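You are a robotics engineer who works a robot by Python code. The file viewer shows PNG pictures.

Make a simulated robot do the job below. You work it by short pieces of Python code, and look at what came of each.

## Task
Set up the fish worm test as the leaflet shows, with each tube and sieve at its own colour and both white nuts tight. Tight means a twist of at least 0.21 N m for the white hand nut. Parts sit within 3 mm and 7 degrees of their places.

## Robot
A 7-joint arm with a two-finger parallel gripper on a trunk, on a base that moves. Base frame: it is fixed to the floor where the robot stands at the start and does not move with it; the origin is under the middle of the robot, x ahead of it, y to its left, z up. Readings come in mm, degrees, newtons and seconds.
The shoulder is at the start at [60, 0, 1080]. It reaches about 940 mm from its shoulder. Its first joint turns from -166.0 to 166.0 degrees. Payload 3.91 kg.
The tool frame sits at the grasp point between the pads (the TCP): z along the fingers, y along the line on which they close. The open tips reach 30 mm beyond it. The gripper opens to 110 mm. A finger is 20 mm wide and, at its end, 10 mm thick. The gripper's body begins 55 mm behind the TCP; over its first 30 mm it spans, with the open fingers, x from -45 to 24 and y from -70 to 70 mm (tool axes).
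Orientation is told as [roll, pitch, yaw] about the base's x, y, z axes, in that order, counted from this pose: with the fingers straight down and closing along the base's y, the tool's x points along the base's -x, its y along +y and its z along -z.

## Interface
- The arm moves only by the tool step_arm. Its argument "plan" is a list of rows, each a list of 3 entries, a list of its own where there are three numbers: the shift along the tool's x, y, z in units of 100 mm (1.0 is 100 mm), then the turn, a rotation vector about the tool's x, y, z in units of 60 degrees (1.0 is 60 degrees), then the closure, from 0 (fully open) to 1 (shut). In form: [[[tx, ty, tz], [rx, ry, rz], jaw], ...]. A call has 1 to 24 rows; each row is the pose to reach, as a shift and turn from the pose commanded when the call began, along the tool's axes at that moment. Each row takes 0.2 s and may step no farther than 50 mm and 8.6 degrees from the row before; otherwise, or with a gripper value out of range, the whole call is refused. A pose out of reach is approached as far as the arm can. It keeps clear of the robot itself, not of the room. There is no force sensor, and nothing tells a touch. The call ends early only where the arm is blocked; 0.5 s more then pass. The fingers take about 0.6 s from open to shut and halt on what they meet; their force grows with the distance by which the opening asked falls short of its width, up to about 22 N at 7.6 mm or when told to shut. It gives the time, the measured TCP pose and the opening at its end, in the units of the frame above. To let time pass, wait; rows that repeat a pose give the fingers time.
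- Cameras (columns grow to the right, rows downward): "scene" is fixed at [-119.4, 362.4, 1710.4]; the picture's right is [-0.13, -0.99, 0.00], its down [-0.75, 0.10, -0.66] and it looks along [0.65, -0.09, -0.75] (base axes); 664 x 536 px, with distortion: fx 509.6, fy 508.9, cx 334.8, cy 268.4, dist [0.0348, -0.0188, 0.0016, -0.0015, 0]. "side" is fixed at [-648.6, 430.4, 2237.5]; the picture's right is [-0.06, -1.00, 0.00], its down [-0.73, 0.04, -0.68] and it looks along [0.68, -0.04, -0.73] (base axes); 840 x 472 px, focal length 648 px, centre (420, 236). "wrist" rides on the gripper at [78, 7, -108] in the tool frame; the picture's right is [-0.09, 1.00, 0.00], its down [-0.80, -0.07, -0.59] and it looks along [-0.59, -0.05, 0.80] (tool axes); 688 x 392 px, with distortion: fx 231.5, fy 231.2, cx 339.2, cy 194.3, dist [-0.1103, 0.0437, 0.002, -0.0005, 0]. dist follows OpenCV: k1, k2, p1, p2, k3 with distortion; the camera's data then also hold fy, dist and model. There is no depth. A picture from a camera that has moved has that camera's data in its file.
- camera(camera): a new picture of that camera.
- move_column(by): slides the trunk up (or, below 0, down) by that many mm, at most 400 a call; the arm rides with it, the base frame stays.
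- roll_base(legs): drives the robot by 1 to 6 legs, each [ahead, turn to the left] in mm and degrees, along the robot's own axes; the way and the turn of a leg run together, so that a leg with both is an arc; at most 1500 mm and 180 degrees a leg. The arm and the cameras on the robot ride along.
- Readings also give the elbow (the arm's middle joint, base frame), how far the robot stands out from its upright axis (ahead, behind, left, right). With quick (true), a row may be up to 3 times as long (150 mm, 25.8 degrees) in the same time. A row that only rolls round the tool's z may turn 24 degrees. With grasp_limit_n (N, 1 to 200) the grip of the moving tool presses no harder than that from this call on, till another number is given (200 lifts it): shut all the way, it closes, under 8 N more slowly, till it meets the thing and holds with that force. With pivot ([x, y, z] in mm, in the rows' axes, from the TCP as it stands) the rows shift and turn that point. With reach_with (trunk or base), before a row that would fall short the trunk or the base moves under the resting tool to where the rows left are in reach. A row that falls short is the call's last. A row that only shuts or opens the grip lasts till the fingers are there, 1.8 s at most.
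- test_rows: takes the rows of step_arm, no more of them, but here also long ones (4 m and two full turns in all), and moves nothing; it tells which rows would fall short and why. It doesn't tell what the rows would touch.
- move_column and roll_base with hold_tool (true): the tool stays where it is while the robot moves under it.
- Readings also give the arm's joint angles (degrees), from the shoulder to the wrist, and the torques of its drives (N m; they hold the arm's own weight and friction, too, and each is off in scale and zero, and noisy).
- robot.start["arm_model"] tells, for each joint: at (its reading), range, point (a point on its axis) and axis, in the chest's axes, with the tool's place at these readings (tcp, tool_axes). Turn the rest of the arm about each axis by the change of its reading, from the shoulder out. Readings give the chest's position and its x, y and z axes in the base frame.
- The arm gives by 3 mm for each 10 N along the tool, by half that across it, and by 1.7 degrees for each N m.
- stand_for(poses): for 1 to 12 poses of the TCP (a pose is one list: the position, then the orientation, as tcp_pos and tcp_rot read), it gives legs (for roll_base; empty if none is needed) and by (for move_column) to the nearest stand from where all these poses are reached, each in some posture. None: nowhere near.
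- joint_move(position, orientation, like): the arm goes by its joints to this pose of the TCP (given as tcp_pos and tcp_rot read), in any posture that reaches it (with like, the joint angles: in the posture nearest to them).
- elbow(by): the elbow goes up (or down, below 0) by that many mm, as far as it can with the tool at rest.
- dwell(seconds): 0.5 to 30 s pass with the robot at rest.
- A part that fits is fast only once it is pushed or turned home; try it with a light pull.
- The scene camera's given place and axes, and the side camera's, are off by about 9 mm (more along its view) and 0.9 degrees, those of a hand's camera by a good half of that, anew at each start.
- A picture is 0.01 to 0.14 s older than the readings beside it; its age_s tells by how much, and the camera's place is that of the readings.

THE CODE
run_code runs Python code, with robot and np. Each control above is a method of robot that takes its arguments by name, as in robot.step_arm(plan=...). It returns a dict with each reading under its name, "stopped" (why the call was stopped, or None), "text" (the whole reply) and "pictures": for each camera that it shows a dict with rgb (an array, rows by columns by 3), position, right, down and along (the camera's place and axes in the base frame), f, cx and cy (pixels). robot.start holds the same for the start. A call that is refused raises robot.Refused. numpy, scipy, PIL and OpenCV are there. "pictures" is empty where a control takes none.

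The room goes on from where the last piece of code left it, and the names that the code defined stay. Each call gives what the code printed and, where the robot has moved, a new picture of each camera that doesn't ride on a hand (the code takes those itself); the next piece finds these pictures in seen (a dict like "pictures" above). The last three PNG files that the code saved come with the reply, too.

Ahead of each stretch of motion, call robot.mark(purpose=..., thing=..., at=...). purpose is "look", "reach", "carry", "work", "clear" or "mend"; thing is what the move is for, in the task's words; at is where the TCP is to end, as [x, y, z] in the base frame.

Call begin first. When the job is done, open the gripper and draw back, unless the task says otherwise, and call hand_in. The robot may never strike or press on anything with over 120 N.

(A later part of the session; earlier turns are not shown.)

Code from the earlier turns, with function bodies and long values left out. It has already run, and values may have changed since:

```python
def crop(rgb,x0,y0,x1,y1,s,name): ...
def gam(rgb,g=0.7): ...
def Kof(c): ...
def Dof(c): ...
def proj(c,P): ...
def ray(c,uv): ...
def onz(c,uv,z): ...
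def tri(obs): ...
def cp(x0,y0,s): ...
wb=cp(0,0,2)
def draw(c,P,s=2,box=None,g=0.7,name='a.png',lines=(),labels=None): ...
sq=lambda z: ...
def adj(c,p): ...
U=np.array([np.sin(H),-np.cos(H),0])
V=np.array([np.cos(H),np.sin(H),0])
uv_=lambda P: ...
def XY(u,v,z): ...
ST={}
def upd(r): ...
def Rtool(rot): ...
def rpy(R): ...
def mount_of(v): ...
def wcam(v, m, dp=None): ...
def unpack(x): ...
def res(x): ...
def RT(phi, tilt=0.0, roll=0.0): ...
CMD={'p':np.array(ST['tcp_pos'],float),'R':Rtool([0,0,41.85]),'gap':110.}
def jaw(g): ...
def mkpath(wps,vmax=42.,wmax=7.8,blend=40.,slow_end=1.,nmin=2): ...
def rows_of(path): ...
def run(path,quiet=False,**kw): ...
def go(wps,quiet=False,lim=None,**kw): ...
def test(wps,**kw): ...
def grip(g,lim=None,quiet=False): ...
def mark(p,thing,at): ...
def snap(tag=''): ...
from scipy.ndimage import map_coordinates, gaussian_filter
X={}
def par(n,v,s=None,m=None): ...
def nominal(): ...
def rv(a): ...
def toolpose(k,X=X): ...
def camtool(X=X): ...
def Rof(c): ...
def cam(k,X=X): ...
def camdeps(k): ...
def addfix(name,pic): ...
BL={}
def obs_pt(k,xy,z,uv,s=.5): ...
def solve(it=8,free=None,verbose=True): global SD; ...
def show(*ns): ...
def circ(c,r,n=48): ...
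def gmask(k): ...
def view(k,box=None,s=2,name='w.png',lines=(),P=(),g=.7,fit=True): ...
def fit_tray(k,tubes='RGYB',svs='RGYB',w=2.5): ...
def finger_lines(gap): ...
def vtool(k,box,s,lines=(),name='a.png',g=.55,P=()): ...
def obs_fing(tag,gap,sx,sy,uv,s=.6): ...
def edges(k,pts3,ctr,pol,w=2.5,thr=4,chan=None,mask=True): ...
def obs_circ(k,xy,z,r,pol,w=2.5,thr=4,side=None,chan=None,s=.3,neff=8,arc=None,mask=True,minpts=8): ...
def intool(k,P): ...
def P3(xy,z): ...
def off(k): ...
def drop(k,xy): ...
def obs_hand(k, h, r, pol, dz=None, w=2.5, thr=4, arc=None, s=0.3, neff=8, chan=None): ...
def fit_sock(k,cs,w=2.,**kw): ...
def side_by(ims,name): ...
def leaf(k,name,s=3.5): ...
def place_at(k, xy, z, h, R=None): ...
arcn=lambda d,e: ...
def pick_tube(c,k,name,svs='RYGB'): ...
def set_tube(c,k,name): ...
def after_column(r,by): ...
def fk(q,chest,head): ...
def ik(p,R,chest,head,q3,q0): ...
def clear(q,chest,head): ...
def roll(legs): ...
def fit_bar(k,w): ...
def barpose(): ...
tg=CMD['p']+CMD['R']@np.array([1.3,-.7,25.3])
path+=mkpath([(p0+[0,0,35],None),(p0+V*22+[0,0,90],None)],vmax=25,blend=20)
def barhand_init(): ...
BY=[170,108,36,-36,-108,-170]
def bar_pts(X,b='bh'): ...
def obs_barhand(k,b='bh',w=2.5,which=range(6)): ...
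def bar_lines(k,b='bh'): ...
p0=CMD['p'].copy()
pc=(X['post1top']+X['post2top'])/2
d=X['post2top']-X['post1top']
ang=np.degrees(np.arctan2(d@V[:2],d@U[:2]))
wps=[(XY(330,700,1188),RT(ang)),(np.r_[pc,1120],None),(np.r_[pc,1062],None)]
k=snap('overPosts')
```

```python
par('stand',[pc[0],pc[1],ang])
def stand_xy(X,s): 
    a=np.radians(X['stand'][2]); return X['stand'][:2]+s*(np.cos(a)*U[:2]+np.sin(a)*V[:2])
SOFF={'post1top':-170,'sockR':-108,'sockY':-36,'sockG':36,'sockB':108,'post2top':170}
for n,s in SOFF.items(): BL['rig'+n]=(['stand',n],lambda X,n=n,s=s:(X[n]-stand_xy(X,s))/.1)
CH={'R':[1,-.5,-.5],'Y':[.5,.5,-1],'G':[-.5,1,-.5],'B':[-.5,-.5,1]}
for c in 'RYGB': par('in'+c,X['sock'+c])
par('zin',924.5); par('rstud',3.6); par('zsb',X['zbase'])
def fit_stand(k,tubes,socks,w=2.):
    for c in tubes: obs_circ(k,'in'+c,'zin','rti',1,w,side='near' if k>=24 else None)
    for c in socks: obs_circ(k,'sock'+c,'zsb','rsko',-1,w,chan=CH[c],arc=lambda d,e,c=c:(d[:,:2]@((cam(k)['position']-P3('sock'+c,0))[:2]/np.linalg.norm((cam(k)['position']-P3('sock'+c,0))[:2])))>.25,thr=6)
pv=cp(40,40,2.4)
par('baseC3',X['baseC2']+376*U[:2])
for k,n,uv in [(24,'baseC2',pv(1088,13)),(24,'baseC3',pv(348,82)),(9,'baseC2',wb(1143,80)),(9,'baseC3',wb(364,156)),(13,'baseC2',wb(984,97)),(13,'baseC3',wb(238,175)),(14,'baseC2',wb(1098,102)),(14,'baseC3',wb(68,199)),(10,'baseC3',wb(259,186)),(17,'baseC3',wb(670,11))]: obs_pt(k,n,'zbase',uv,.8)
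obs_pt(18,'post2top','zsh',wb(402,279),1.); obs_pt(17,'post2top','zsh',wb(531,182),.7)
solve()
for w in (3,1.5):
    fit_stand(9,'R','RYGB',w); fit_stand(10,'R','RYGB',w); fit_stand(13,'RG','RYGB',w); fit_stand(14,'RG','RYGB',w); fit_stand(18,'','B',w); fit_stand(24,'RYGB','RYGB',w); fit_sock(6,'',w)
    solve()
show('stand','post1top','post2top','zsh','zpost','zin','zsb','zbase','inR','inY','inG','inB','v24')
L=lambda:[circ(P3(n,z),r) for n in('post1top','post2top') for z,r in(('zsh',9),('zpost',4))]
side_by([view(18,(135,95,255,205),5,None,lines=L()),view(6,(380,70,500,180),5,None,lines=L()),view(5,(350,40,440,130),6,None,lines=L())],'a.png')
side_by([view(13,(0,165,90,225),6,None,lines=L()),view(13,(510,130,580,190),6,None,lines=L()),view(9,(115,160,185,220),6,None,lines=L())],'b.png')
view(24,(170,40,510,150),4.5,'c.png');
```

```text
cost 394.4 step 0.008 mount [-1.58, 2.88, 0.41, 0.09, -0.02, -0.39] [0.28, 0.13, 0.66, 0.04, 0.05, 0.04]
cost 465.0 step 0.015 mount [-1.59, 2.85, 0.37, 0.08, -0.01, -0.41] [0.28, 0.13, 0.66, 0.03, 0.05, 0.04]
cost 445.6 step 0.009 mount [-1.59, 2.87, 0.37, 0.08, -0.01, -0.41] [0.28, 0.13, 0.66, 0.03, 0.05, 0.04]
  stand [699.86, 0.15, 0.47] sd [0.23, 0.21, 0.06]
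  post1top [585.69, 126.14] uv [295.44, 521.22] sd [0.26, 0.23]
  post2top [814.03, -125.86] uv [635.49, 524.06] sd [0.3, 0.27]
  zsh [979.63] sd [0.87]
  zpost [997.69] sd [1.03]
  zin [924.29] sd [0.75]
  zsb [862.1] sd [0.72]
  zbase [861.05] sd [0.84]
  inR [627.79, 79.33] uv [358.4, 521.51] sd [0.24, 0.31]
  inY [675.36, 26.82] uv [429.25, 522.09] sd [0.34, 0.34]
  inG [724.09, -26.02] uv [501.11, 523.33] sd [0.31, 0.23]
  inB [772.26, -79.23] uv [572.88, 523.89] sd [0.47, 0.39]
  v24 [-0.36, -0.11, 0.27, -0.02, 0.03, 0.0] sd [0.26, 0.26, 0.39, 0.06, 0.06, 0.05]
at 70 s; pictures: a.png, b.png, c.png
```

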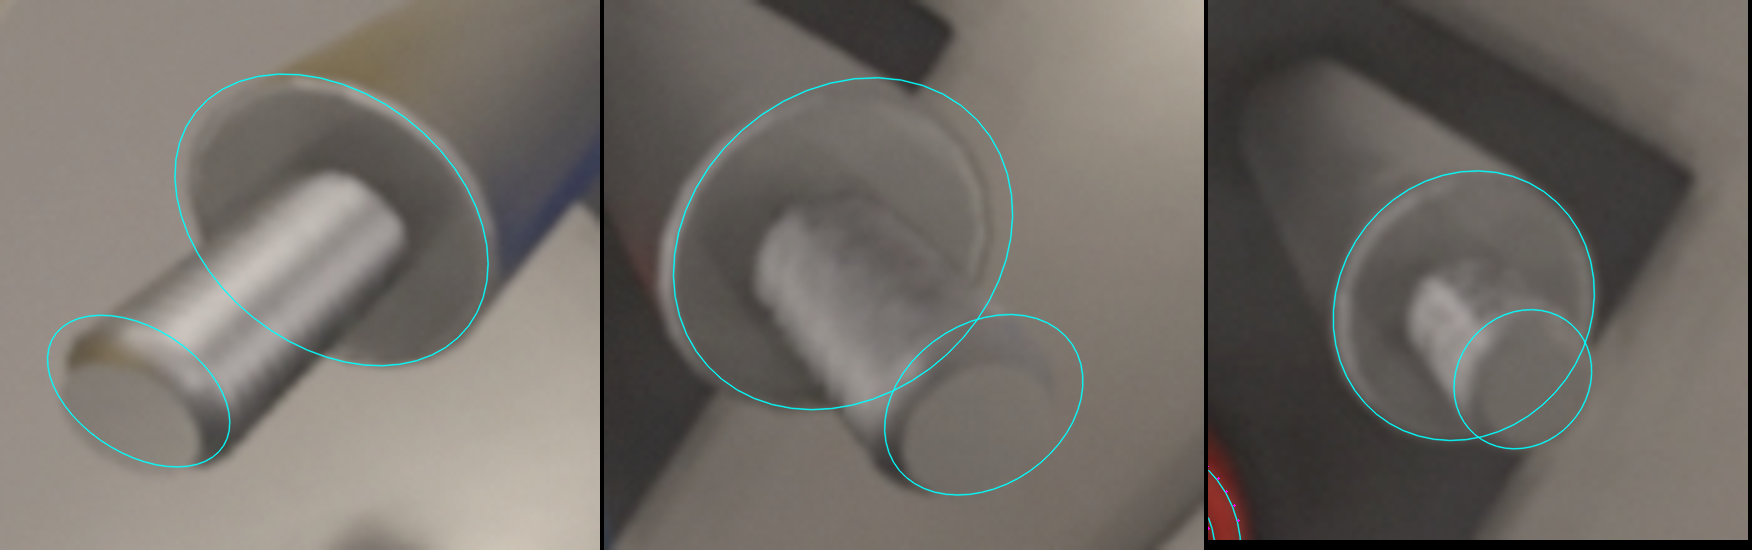

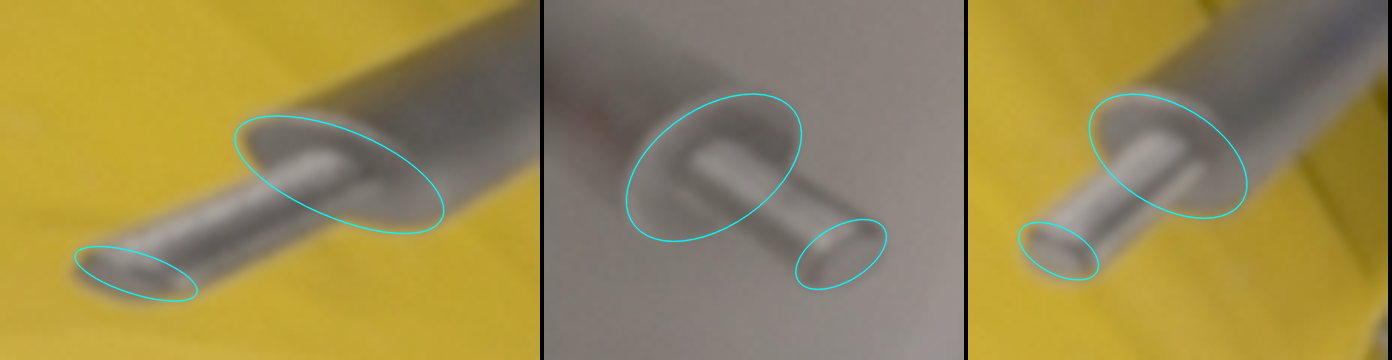

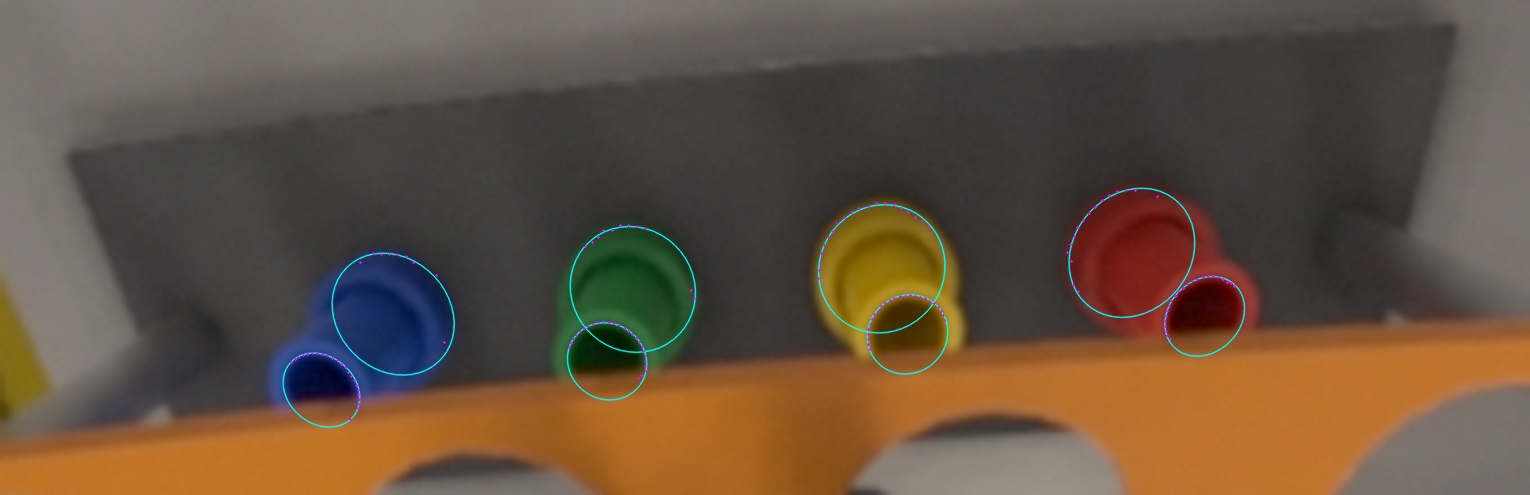

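```python
obs_pt(18,'post2top','zsh',cp(135,95,5)(337,224),1.2); obs_pt(18,'post2top','zpost',cp(135,95,5)(131,408),1.2)
obs_pt(6,'post1top','zsh',cp(380,70,5)(826-604,245),1.5); obs_pt(6,'post1top','zpost',cp(380,70,5)(977-604,425),1.5)
obs_pt(13,'post2top','zsh',cp(0,165,6)(340,173),.7); obs_pt(13,'post2top','zpost',cp(0,165,6)(128,281),.7)
obs_pt(13,'post1top','zsh',cp(510,130,6)(712-544,168),.7); obs_pt(13,'post1top','zpost',cp(510,130,6)(843-544,258),.7)
obs_pt(9,'post2top','zsh',cp(115,160,6)(1170-968,155),.7); obs_pt(9,'post2top','zpost',cp(115,160,6)(1056-968,258),.7)
solve(); show('stand','zsh','zpost','bh','v6','v18')
def bar_err(k):
    p,R=toolpose(k); B=bar_pts(X)@R.T+p
    e1=uv_(B[0]-P3('post1top','zpost')); e2=uv_(B[5]-P3('post2top','zpost')); print('hole-stud',np.round(e1,2).tolist(),np.round(e2,2).tolist())
    m=(e1+e2)/2; return m,np.degrees((e2[1]-e1[1])/340),np.degrees((e2[2]-e1[2])/340)
m,ya,ti=bar_err(24); print(m,ya,ti)
tg=CMD['p']-m[0]*U-m[1]*V+[0,0,-m[2]+11.5]
go([(tg,rv([0,0,-ya])@CMD['R'])],vmax=16)
k=snap('hoverPosts'); nominal()
for w in (3,1.5): fit_stand(k,'RYGB','RYGB',w); obs_barhand(k,'bh',1.5); solve()
print(bar_err(k)); show('v%d'%k)
view(k,(40,40,680,260),2.4,'w.png',lines=bar_lines(k)+L()+[np.linspace(P3('baseC2','zbase'),P3('baseC3','zbase'),20)]);
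```

```text
cost 452.1 step 0.012 mount [-1.49, 2.87, 0.26, 0.08, -0.02, -0.41] [0.26, 0.13, 0.65, 0.03, 0.05, 0.04]
  stand [699.79, 0.09, 0.48] sd [0.23, 0.2, 0.06]
  zsh [979.55] sd [0.73]
  zpost [998.54] sd [0.7]
  bh [-0.26, -0.02, 24.36, -0.12, -0.41, -0.09] sd [0.23, 0.11, 0.65, 0.05, 0.27, 0.05]
  v6 [0.08, 0.37, 0.05, -0.0, -0.0, -0.0] sd [0.37, 0.31, 0.44, 0.06, 0.06, 0.06]
  v18 [-0.73, -0.55, -0.25, -0.02, 0.01, 0.0] sd [0.3, 0.28, 0.36, 0.06, 0.06, 0.06]
hole-stud [1.77, -2.03, 39.03] [1.72, -2.03, 38.23]
[ 1.7 -2.  38.6] 0.0007866033176541108 -0.13422968597054177
rows 2 t 71.0 uvz [ 465.6  523.1 1035. ] err [ 1.9 -1.4  0.1] [0.0, 0.0, -0.03] gap 26.1 q [30.2, 28.3, -32.8, 117.9, 23.6, 40.2, -78.5] tq [-0.09, -11.29, -3.03, -3.59, -0.05, 0.04, 0.1] chestz 1164.7
cost 481.4 step 0.011 mount [-1.46, 2.82, 0.19, 0.08, -0.01, -0.42] [0.25, 0.13, 0.65, 0.03, 0.05, 0.04]
cost 477.5 step 0.004 mount [-1.46, 2.82, 0.19, 0.08, -0.01, -0.42] [0.25, 0.13, 0.65, 0.03, 0.05, 0.04]
hole-stud [-0.35, -0.39, 12.02] [-0.41, 0.49, 11.42]
(array([-0.4,  0.1, 11.7]), np.float64(0.14726919648615752), np.float64(-0.10196116133025111))
  v25 [-0.59, -0.61, -0.26, -0.02, 0.02, -0.01] sd [0.24, 0.24, 0.34, 0.06, 0.06, 0.05]
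at 71 s; pictures: scene, side, w.png
```

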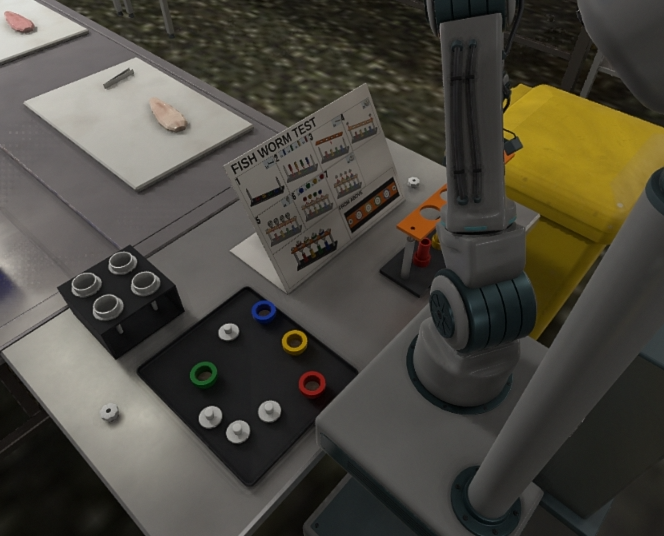

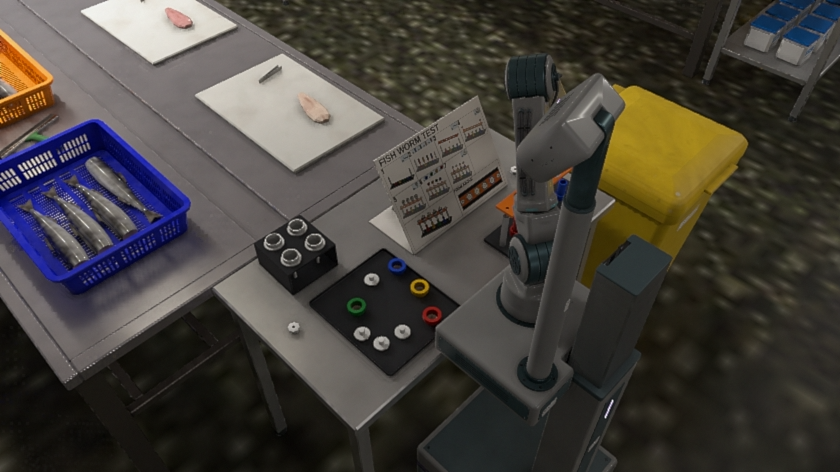

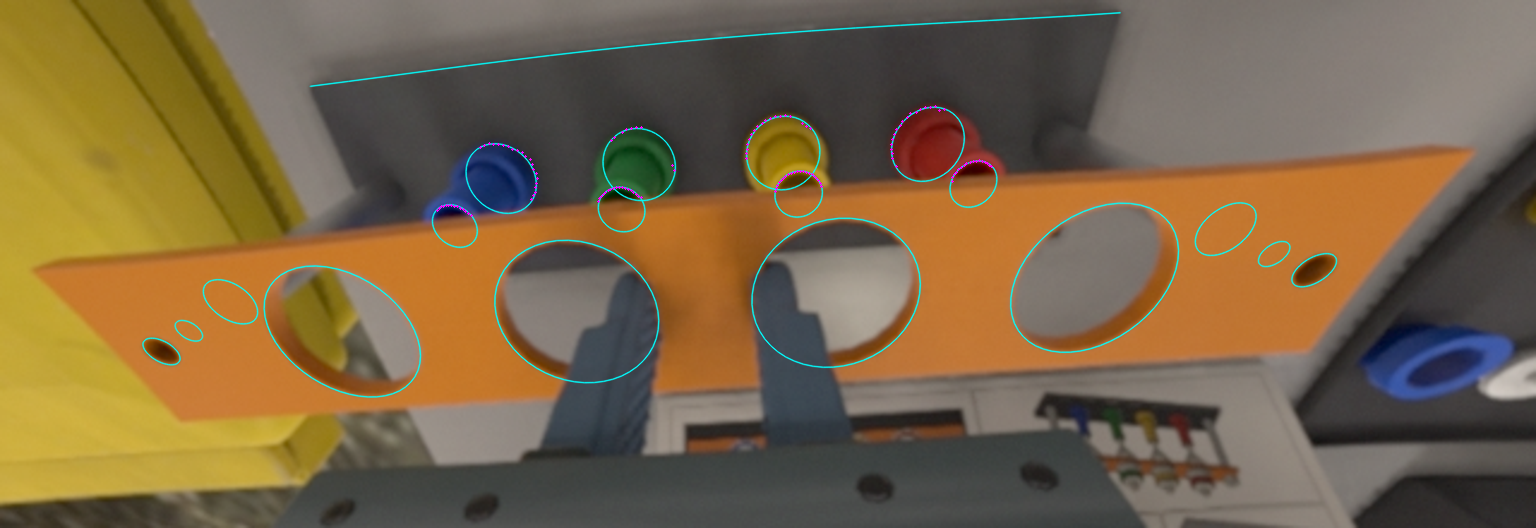

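```python
go([(CMD['p']+.3*U+[0,0,-13],rv([0,0,-.12])@CMD['R'])],vmax=5)
k=snap('onStuds'); nominal()
for w in (3,1.5): fit_stand(k,'','RYGB',w); solve(verbose=False)
print(bar_err(k))
view(k,(40,40,680,260),2.4,'w.png',lines=bar_lines(k)[1:5],fit=False);
```

```text
rows 4 t 72.3 uvz [ 466.4  522.5 1021.4] err [ 2.4 -2.  -0.5] [0.07, -0.07, 0.09] gap 26.1 q [31.3, 29.7, -31.6, 118.2, 24.8, 38.4, -79.5] tq [0.4, -10.93, -2.56, -3.56, 0.12, 0.0, -0.01] chestz 1164.7
hole-stud [0.4, -0.61, -0.37] [0.34, 0.22, -1.3]
(array([ 0.4, -0.2, -0.8]), np.float64(0.1403123080158063), np.float64(-0.15633202266681037))
at 72 s; pictures: scene, side, w.png
```

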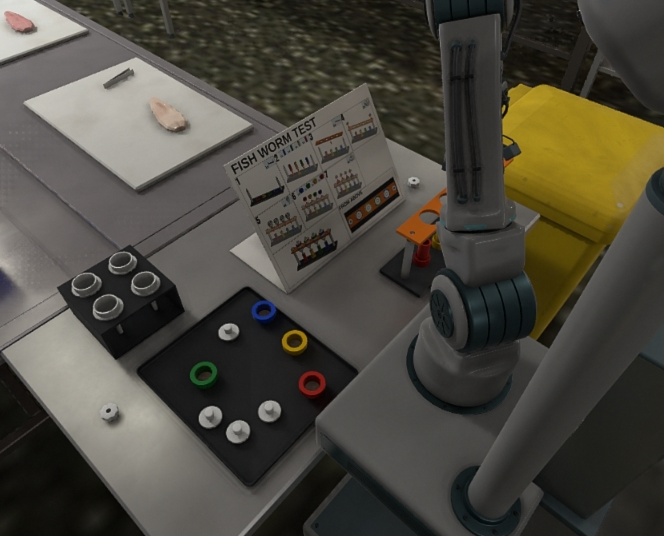

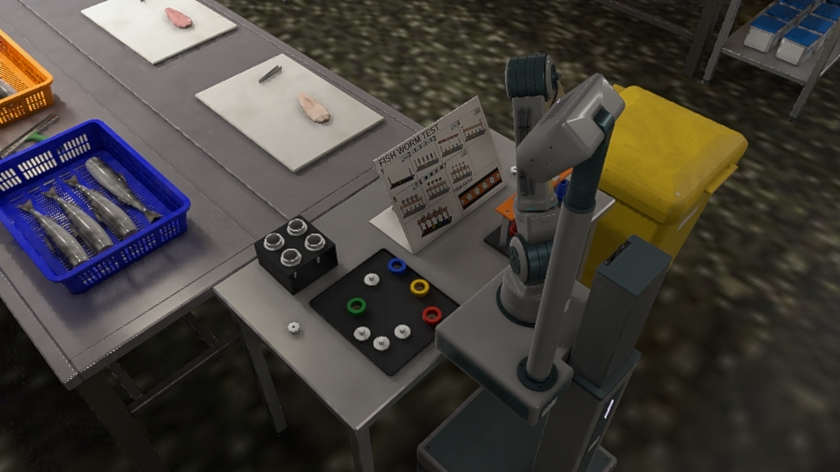

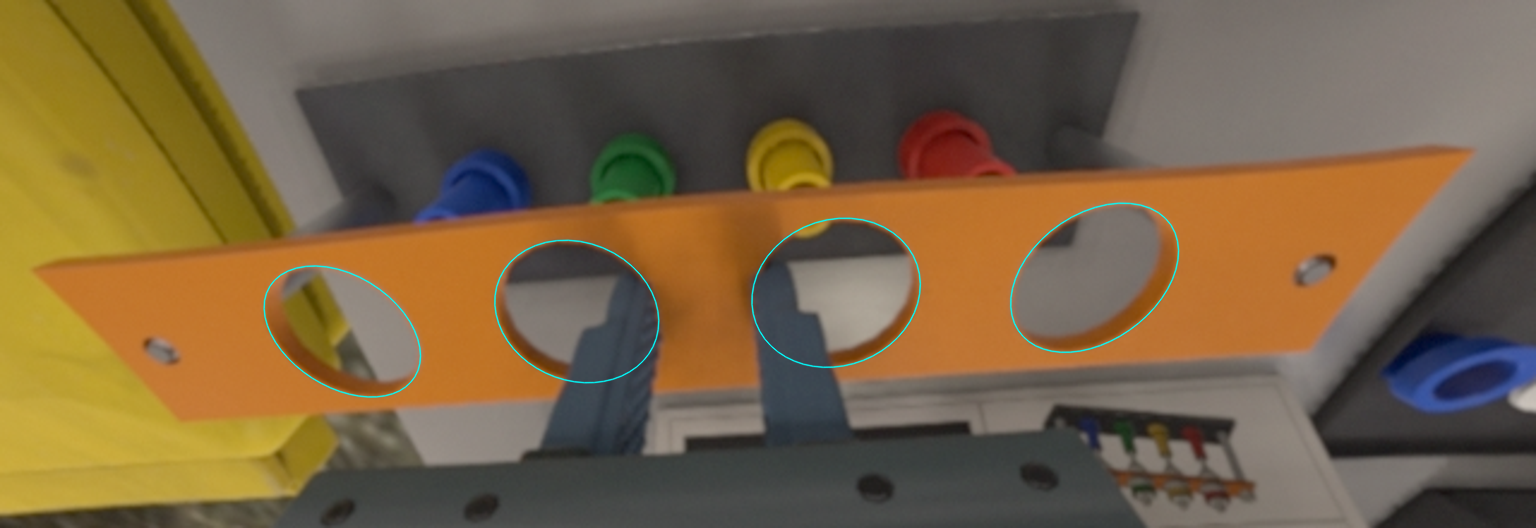

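```python
go([(CMD['p']-.2*U+[0,0,-12.8],rv([0,0,-.1])@CMD['R'])],vmax=6)
k=snap('barSeat'); nominal()
for w in (3,1.5): fit_stand(k,'','RYGB',w); solve(verbose=False)
print(bar_err(k), 'bar top',toolpose(k)[0][2]-X['bh'][2])
mark('clear','orange bar',CMD['p']+[0,0,70])
run([(CMD['p']+[0,0,.7],CMD['R'],48.),(CMD['p']+[0,0,.7],CMD['R'],48.)])
k=snap('barFree'); nominal()
view(k,(40,40,680,260),2.4,'w.png',fit=False);
def nutcrop(k,n,r=26,s=7,lines=()):
    c=proj(cam(k),P3(n,'znut'))[0].astype(int); return view(k,(c[0]-r,c[1]-r-4,c[0]+r,c[1]+r-4),s,None,g=1.2,fit=False,lines=lines)
side_by([nutcrop(k,'nut1') for k in (7,11,12,16)],'a.png')
side_by([nutcrop(k,'nut2') for k in (1,17,18,19)],'b.png')
```

```text
rows 4 t 73.1 uvz [ 464.9  524.1 1009.9] err [ 1.1 -0.4  0.8] [0.06, -0.22, -0.01] gap 26.1 q [32.0, 30.8, -30.6, 118.5, 25.8, 37.0, -80.2] tq [0.21, -9.7, -2.3, -2.73, 0.1, 0.0, 0.01] chestz 1164.8
hole-stud [-0.71, 0.27, -11.67] [-0.76, 0.51, -11.97]
(array([ -0.7,   0.4, -11.8]), np.float64(0.04173380893420007), np.float64(-0.0504067294647059)) bar top 986.7437006130515
rows 2 t 73.9 uvz [ 464.8  523.  1008.7] err [ 0.9 -1.5 -1.1] [0.06, -0.22, -0.01] gap 48.1 q [32.2, 31.0, -30.5, 118.6, 25.9, 36.8, -80.3] tq [-0.04, -11.22, -2.67, -3.1, 0.0, 0.02, 0.03] chestz 1164.6
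at 74 s; pictures: scene, side, w.png, a.png, b.png
```

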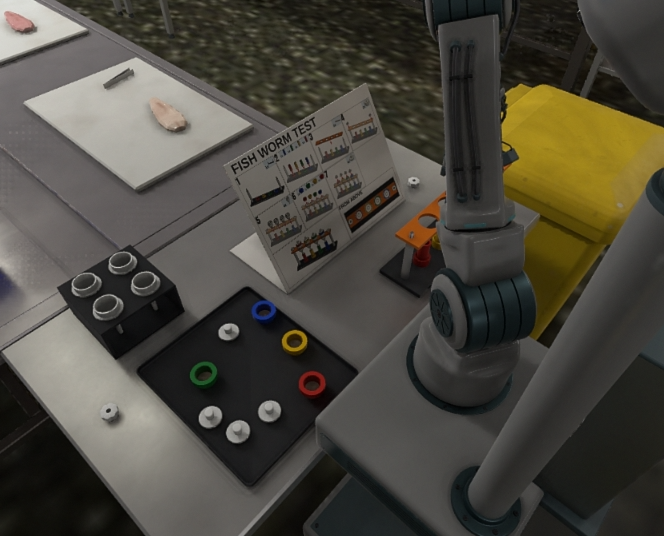

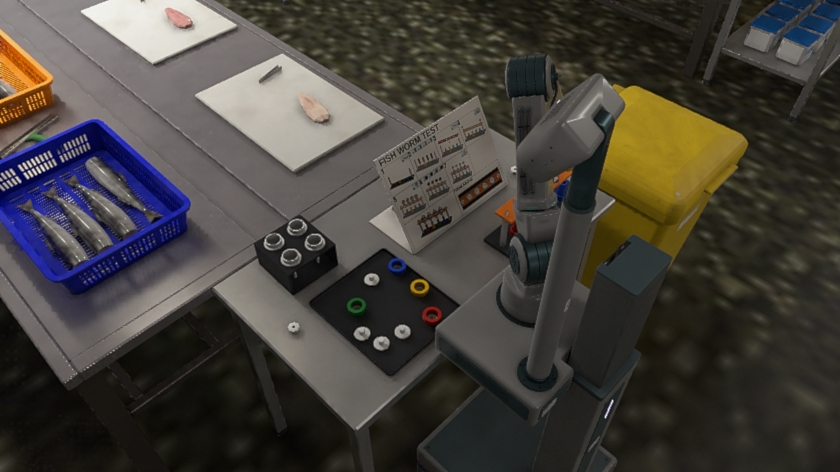

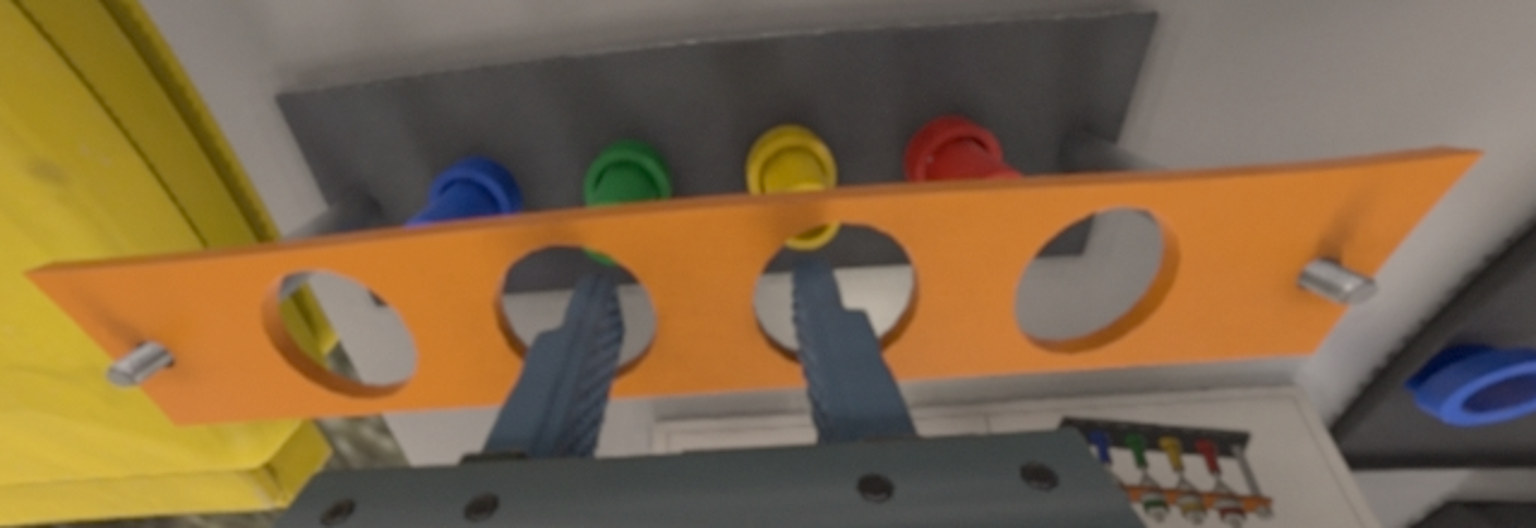

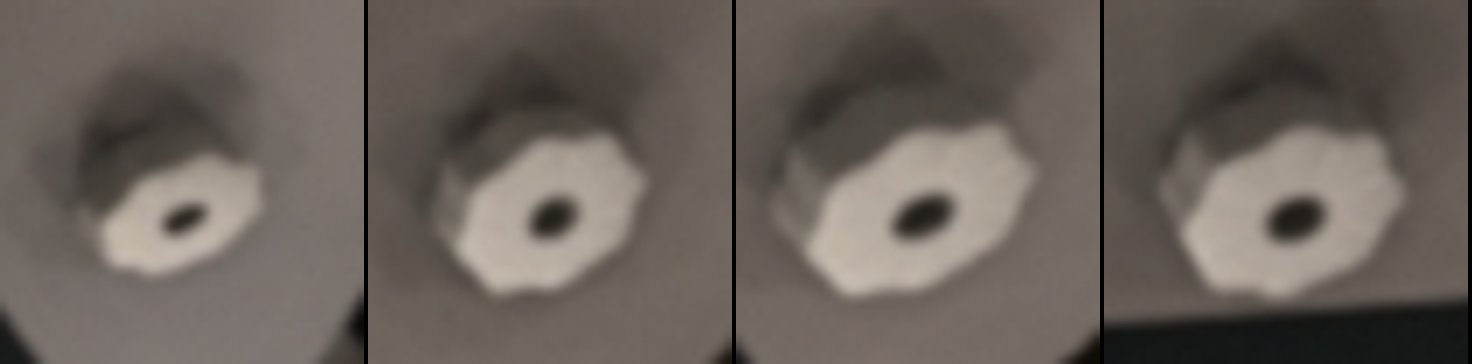

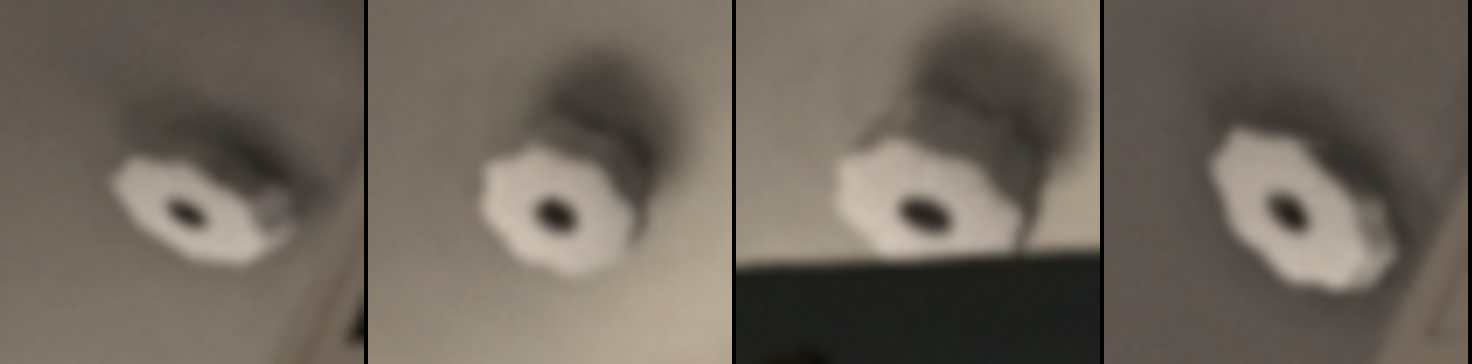

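```python
par('rnh',4.)
def fit_nut(k,n,w=2.5): return obs_circ(k,n,'znut','rnh',1,w,neff=5)
for k in (7,11,12,15,16): fit_nut(k,'nut1')
for k in (17,18): fit_nut(k,'nut2')
solve(); show('nut1','nut2','znut','rnh')
def nut_phase(c,C,Rf=np.eye(3),r0=11,r1=19,plot=None):
    # outline radius of the top face against angle, in the frame Rf; returns lobe angle mod 45
    im=(c['rgb'].astype(float).mean(2)/255)**2.2; a=np.radians(np.arange(0,360,3.)); r=np.arange(r0,r1,.1)
    G=C+(r[None,:,None]*np.c_[np.cos(a),np.sin(a),0*a][:,None,:])@Rf.T; q=proj(c,G.reshape(-1,3))
    pr=map_coordinates(im,[q[:,1],q[:,0]],order=3).reshape(len(a),-1); g=pr[:,:-6]-pr[:,6:]; rr=r[3:-3][g.argmax(1)]
    A=np.c_[np.ones(len(a)),np.cos(a),np.sin(a),np.cos(8*a),np.sin(8*a)]; w=np.ones(len(a))
    for _ in range(5): s=np.linalg.lstsq(A*w[:,None],rr*w,rcond=None)[0]; w=1/np.sqrt(1+((A@s-rr)/.4)**2)
    return np.degrees(np.arctan2(s[4],s[3]))/8%45,np.round(np.r_[s[:3],np.hypot(s[3],s[4])],2).tolist()
RUV=np.c_[U,V,[0,0,1]]
for k in (11,12,15,16): print(k,nut_phase(cam(k),P3('nut1','znut'),RUV))
for k in (1,17,19): print(k,nut_phase(cam(k),P3('nut2','znut'),RUV))
```

```text
cost 503.1 step 0.008 mount [-1.51, 2.84, 0.18, 0.08, -0.01, -0.42] [0.25, 0.12, 0.65, 0.03, 0.05, 0.04]
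  nut1 [332.23, 705.16] uv [-305.49, 717.15] sd [0.32, 0.51]
  nut2 [907.05, 38.22] uv [574.86, 702.66] sd [0.42, 0.49]
  znut [864.75] sd [0.77]
  rnh [4.38] sd [0.09]
11 (np.float64(3.1081325228058336), [14.36, 0.87, -0.1, 0.58])
12 (np.float64(4.797564306799836), [14.3, 1.18, -0.1, 0.56])
15 (np.float64(3.6973658674102876), [14.27, 0.86, -0.13, 0.55])
16 (np.float64(3.9074232183530926), [14.28, 0.95, -0.23, 0.57])
1 (np.float64(7.624687424212309), [14.27, -0.68, 0.05, 0.48])
17 (np.float64(7.420624259065295), [14.07, 0.4, -0.77, 0.61])
19 (np.float64(7.5605333967884905), [14.26, -0.78, -0.78, 0.57])
at 74 s; pictures: none, as the robot has not moved
```

```python
n2=P3('nut2',0); OF=XY(1.3,-1.4,-.4)
mark('reach','white nut',n2+[0,0,883])
p0=CMD['p'].copy()
wps=[(np.r_[p0[:2],1065],None,48),(n2+[0,0,1050]-OF,RT(75)),(n2+[0,0,920]-OF,None,46)]
test(wps)
go(wps,blend=35)
k=snap('aboveN2'); nominal()
fit_nut(k,'nut2',3); solve(); fit_nut(k,'nut2',1.5); solve()
print(k,intool(k,P3('nut2','znut')),off(k),nut_phase(cam(k),P3('nut2','znut'),RUV)); show('znut','rnh')
a=view(k,None,2,'w.png'); view(k,(290,100,380,180),10,'a.png',g=1.1);
```

```text
every row is in reach
rows 15 t 77.4 uvz [575.3 702.2 919.1] err [ 1.7 -1.8 -1.3] [-0.05, 0.09, 0.1] gap 46.2 q [42.5, 59.7, -11.2, 72.3, 12.7, 49.2, -131.5] tq [0.1, -17.25, -1.95, -4.39, 0.02, -0.05, 0.09] chestz 1165.1
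cost 503.9 step 0.019 mount [-1.54, 2.88, 0.18, 0.08, -0.01, -0.41] [0.24, 0.12, 0.64, 0.03, 0.05, 0.04]
cost 503.6 step 0.005 mount [-1.54, 2.88, 0.18, 0.08, -0.01, -0.41] [0.24, 0.12, 0.64, 0.03, 0.05, 0.04]
29 [-0.8  0.3 54.7] [ 0.4 -2.5 -0.9] (np.float64(8.8741677649211), [14.32, 0.55, -0.15, 0.68])
  znut [864.79] sd [0.73]
  rnh [4.39] sd [0.08]
at 77 s; pictures: scene, side, w.png, a.png
```

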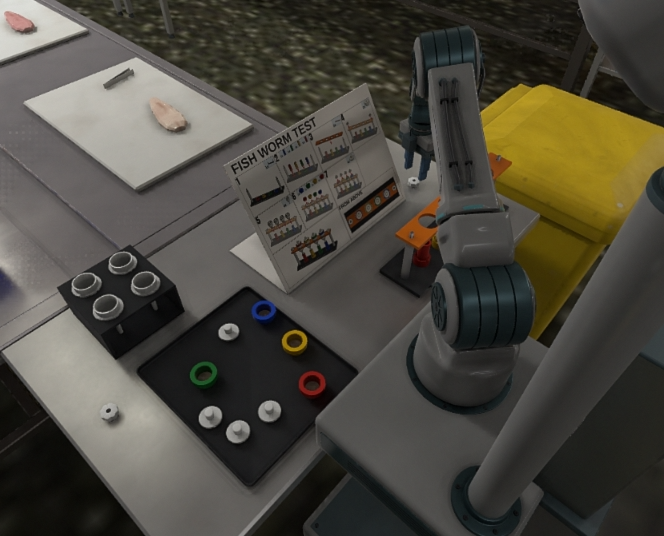

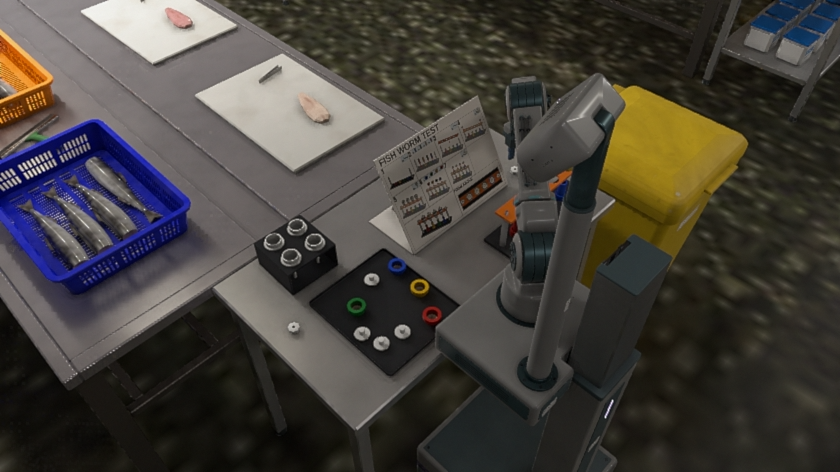

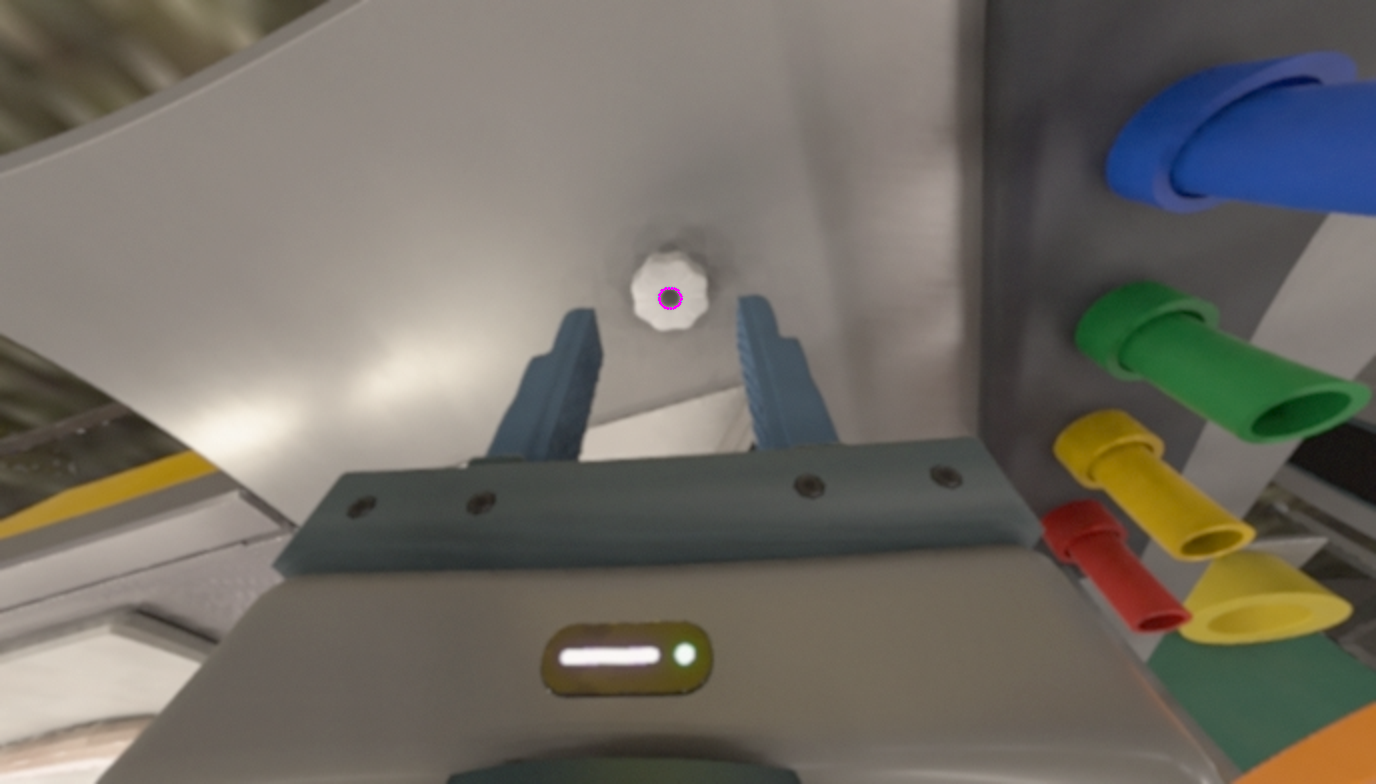

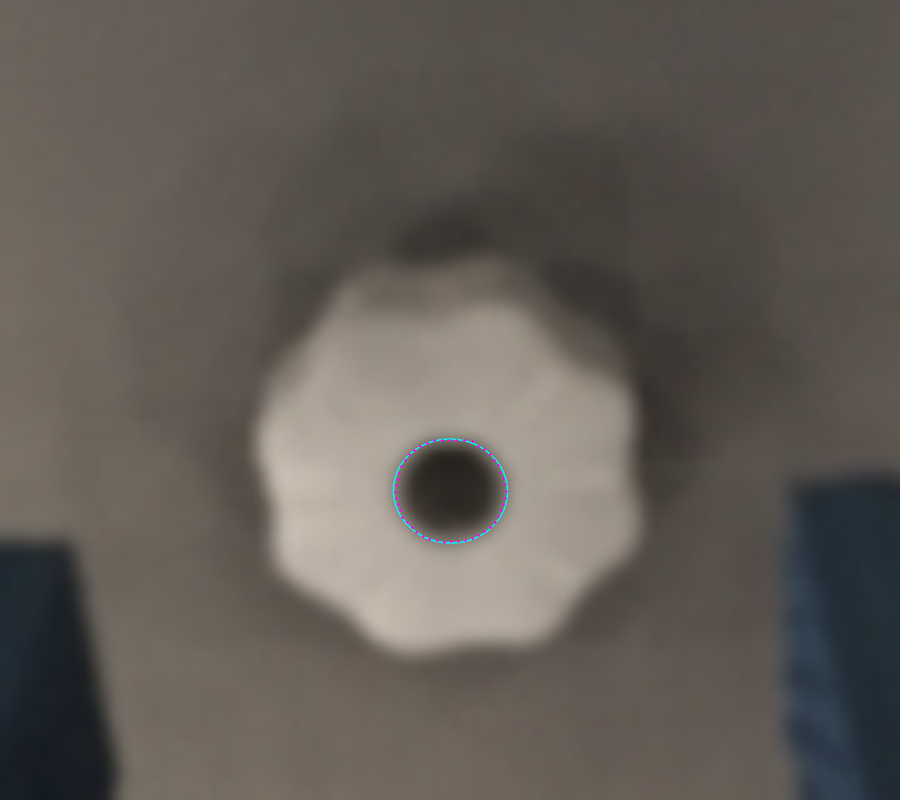

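```python
tg=CMD['p']+CMD['R']@np.array([-.8,.3,36.2])
go([(tg,rv([0,0,1.])@CMD['R'],42)],vmax=20,quiet=True)
grip(18)
k=snap('gripN2'); nominal()
par('hN2',[0,0,18.5],[50,.2,50]); BL['hN2z']=(['hN2','znut','v%d'%k],lambda X,k=k:(toolpose(k,X)[0][2]-X['hN2'][2]-X['znut'])/.2)
for w in (3,1.5): obs_hand(k,'hN2','rnh',1,w=w); solve(free=['hN2','v%d'%k],verbose=False)
show('hN2'); p,R=toolpose(k); print(p,nut_phase(cam(k),p+R@X['hN2'],R))
view(k,(280,110,390,210),9,'a.png',g=1.,lines=[circ(X['hN2'],4.4)@R.T+p]);
```

```text
rows 1 t 78.9 uvz [575.1 703.7 882.4] err [ 2.4 -0.3 -1.8] [-0.13, 0.04, -0.1] gap 27.2 q [43.1, 63.2, -10.2, 71.5, 12.5, 46.4, -132.1] tq [0.02, -17.35, -1.93, -4.09, 0.04, 0.03, 0.03] chestz 1165.1
  hN2 [0.12, 0.09, 18.15] sd [0.33, 0.1, 0.52]
[907.7  38.5 882.9] (np.float64(21.594283992391222), [14.39, 0.86, -0.35, 0.64])
at 79 s; pictures: scene, side, a.png
```

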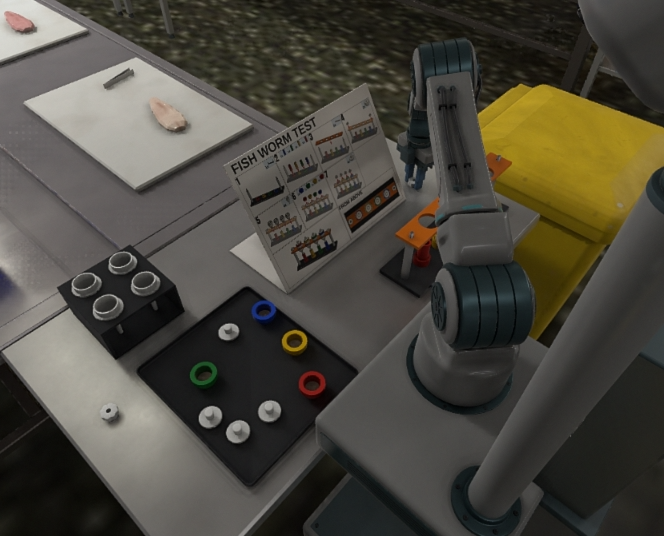

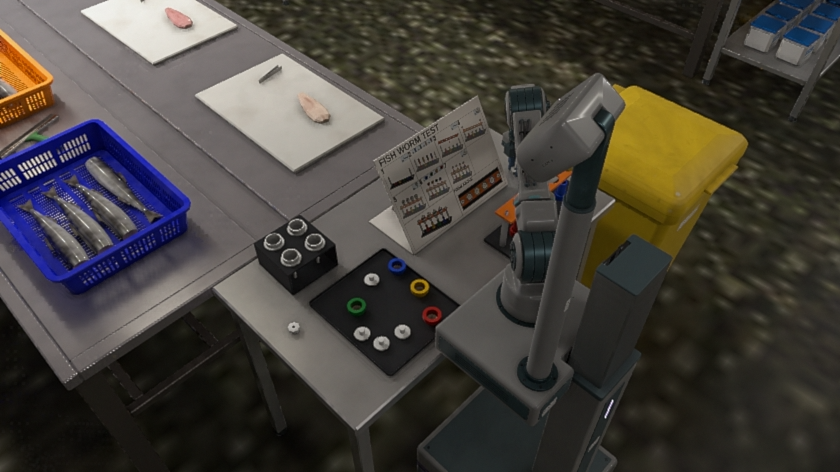

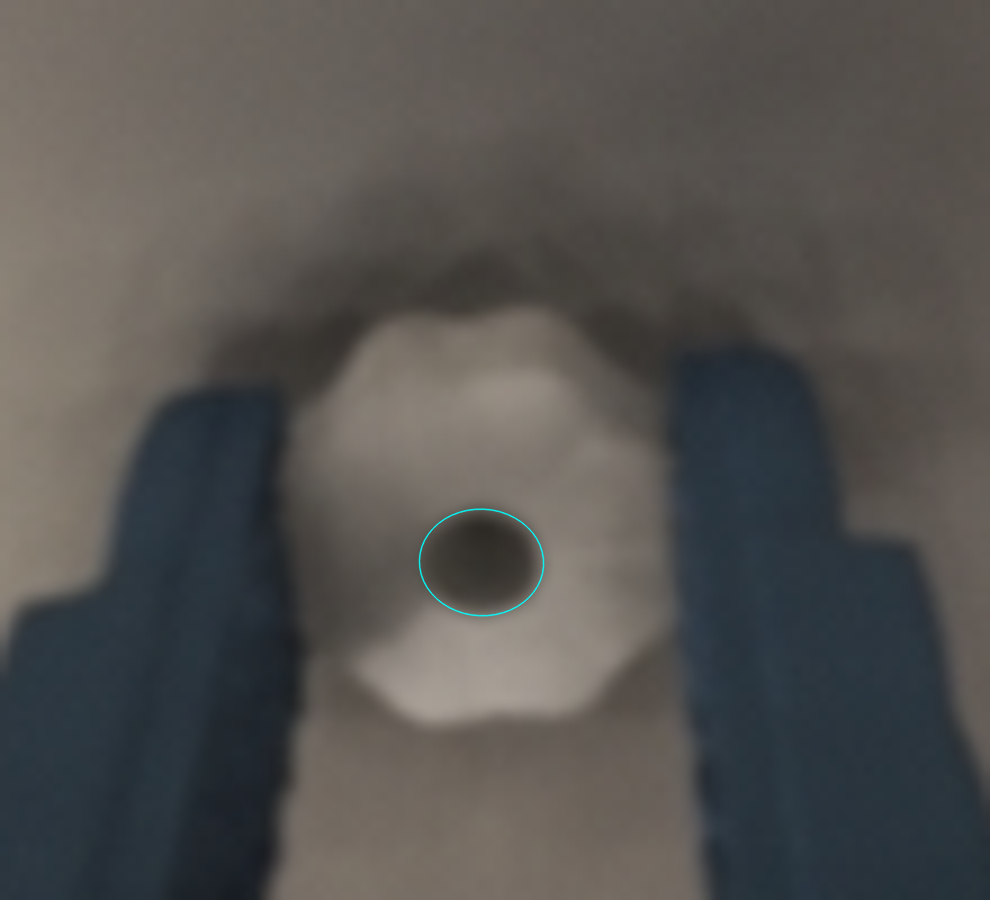

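```python
pp=P3('post2top',0)
mark('carry','white nut',pp+[0,0,1030])
p0=CMD['p'].copy()
wps=[(np.r_[p0[:2],1085],None),(pp+[0,0,1085]-OF,RT(88)),(pp+[0,0,1072]-OF,None)]
test(wps)
go(wps,blend=45)
k=snap('overP2'); nominal()
# the seated bar as landmarks
par('zb2',986.7)
for c in 'RYGB': par('bar'+c,X['sock'+c])
def fit_bar2(k,cs,w=2.):
    for c in cs: obs_circ(k,'bar'+c,'zb2','rbig',1,w,chan=[1,0,-1],side='near' if c in '' else None)
for w in (3,1.5):
    fit_bar2(28,'RYGB',w); fit_stand(28,'','RYGB',w); fit_bar2(k,'GB',w); solve()
show('barR','barY','barG','barB','zb2','v%d'%k)
print(k,intool(k,P3('post2top','zpost')),off(k))
view(k,None,2,'w.png',lines=L()); view(k,(290,80,390,200),8,'a.png',g=1.,lines=[circ(P3('post2top','zpost'),3),circ(P3('post2top','zb2'),4)]);
```

```text
every row is in reach
rows 11 t 81.6 uvz [ 636.1  524.2 1074.1] err [ 1.8 -1.3  1.7] [-0.36, -0.04, -0.0] gap 27.2 q [58.2, 40.0, -12.2, 83.0, 8.8, 57.7, -160.1] tq [-0.47, -15.07, -2.05, -4.5, 0.0, -0.02, 0.08] chestz 1165.1
cost 543.4 step 0.019 mount [-1.53, 2.86, 0.12, 0.08, 0.01, -0.41] [0.23, 0.12, 0.63, 0.03, 0.05, 0.04]
cost 526.0 step 0.015 mount [-1.53, 2.86, 0.12, 0.08, 0.01, -0.41] [0.23, 0.12, 0.63, 0.03, 0.05, 0.04]
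  barR [627.22, 80.1] uv [357.44, 521.6] sd [0.3, 0.37]
  barY [675.48, 26.86] uv [429.3, 522.21] sd [0.28, 0.3]
  barG [723.53, -26.2] uv [500.87, 522.79] sd [0.3, 0.27]
  barB [771.92, -79.44] uv [572.82, 523.5] sd [0.35, 0.29]
  zb2 [987.21] sd [0.73]
  v31 [0.16, -0.17, -0.17, -0.01, -0.01, -0.0] sd [0.41, 0.39, 0.45, 0.06, 0.06, 0.06]
31 [-1.2  0.  75.4] [ 0.6 -2.4  1.6]
at 82 s; pictures: scene, side, w.png, a.png
```

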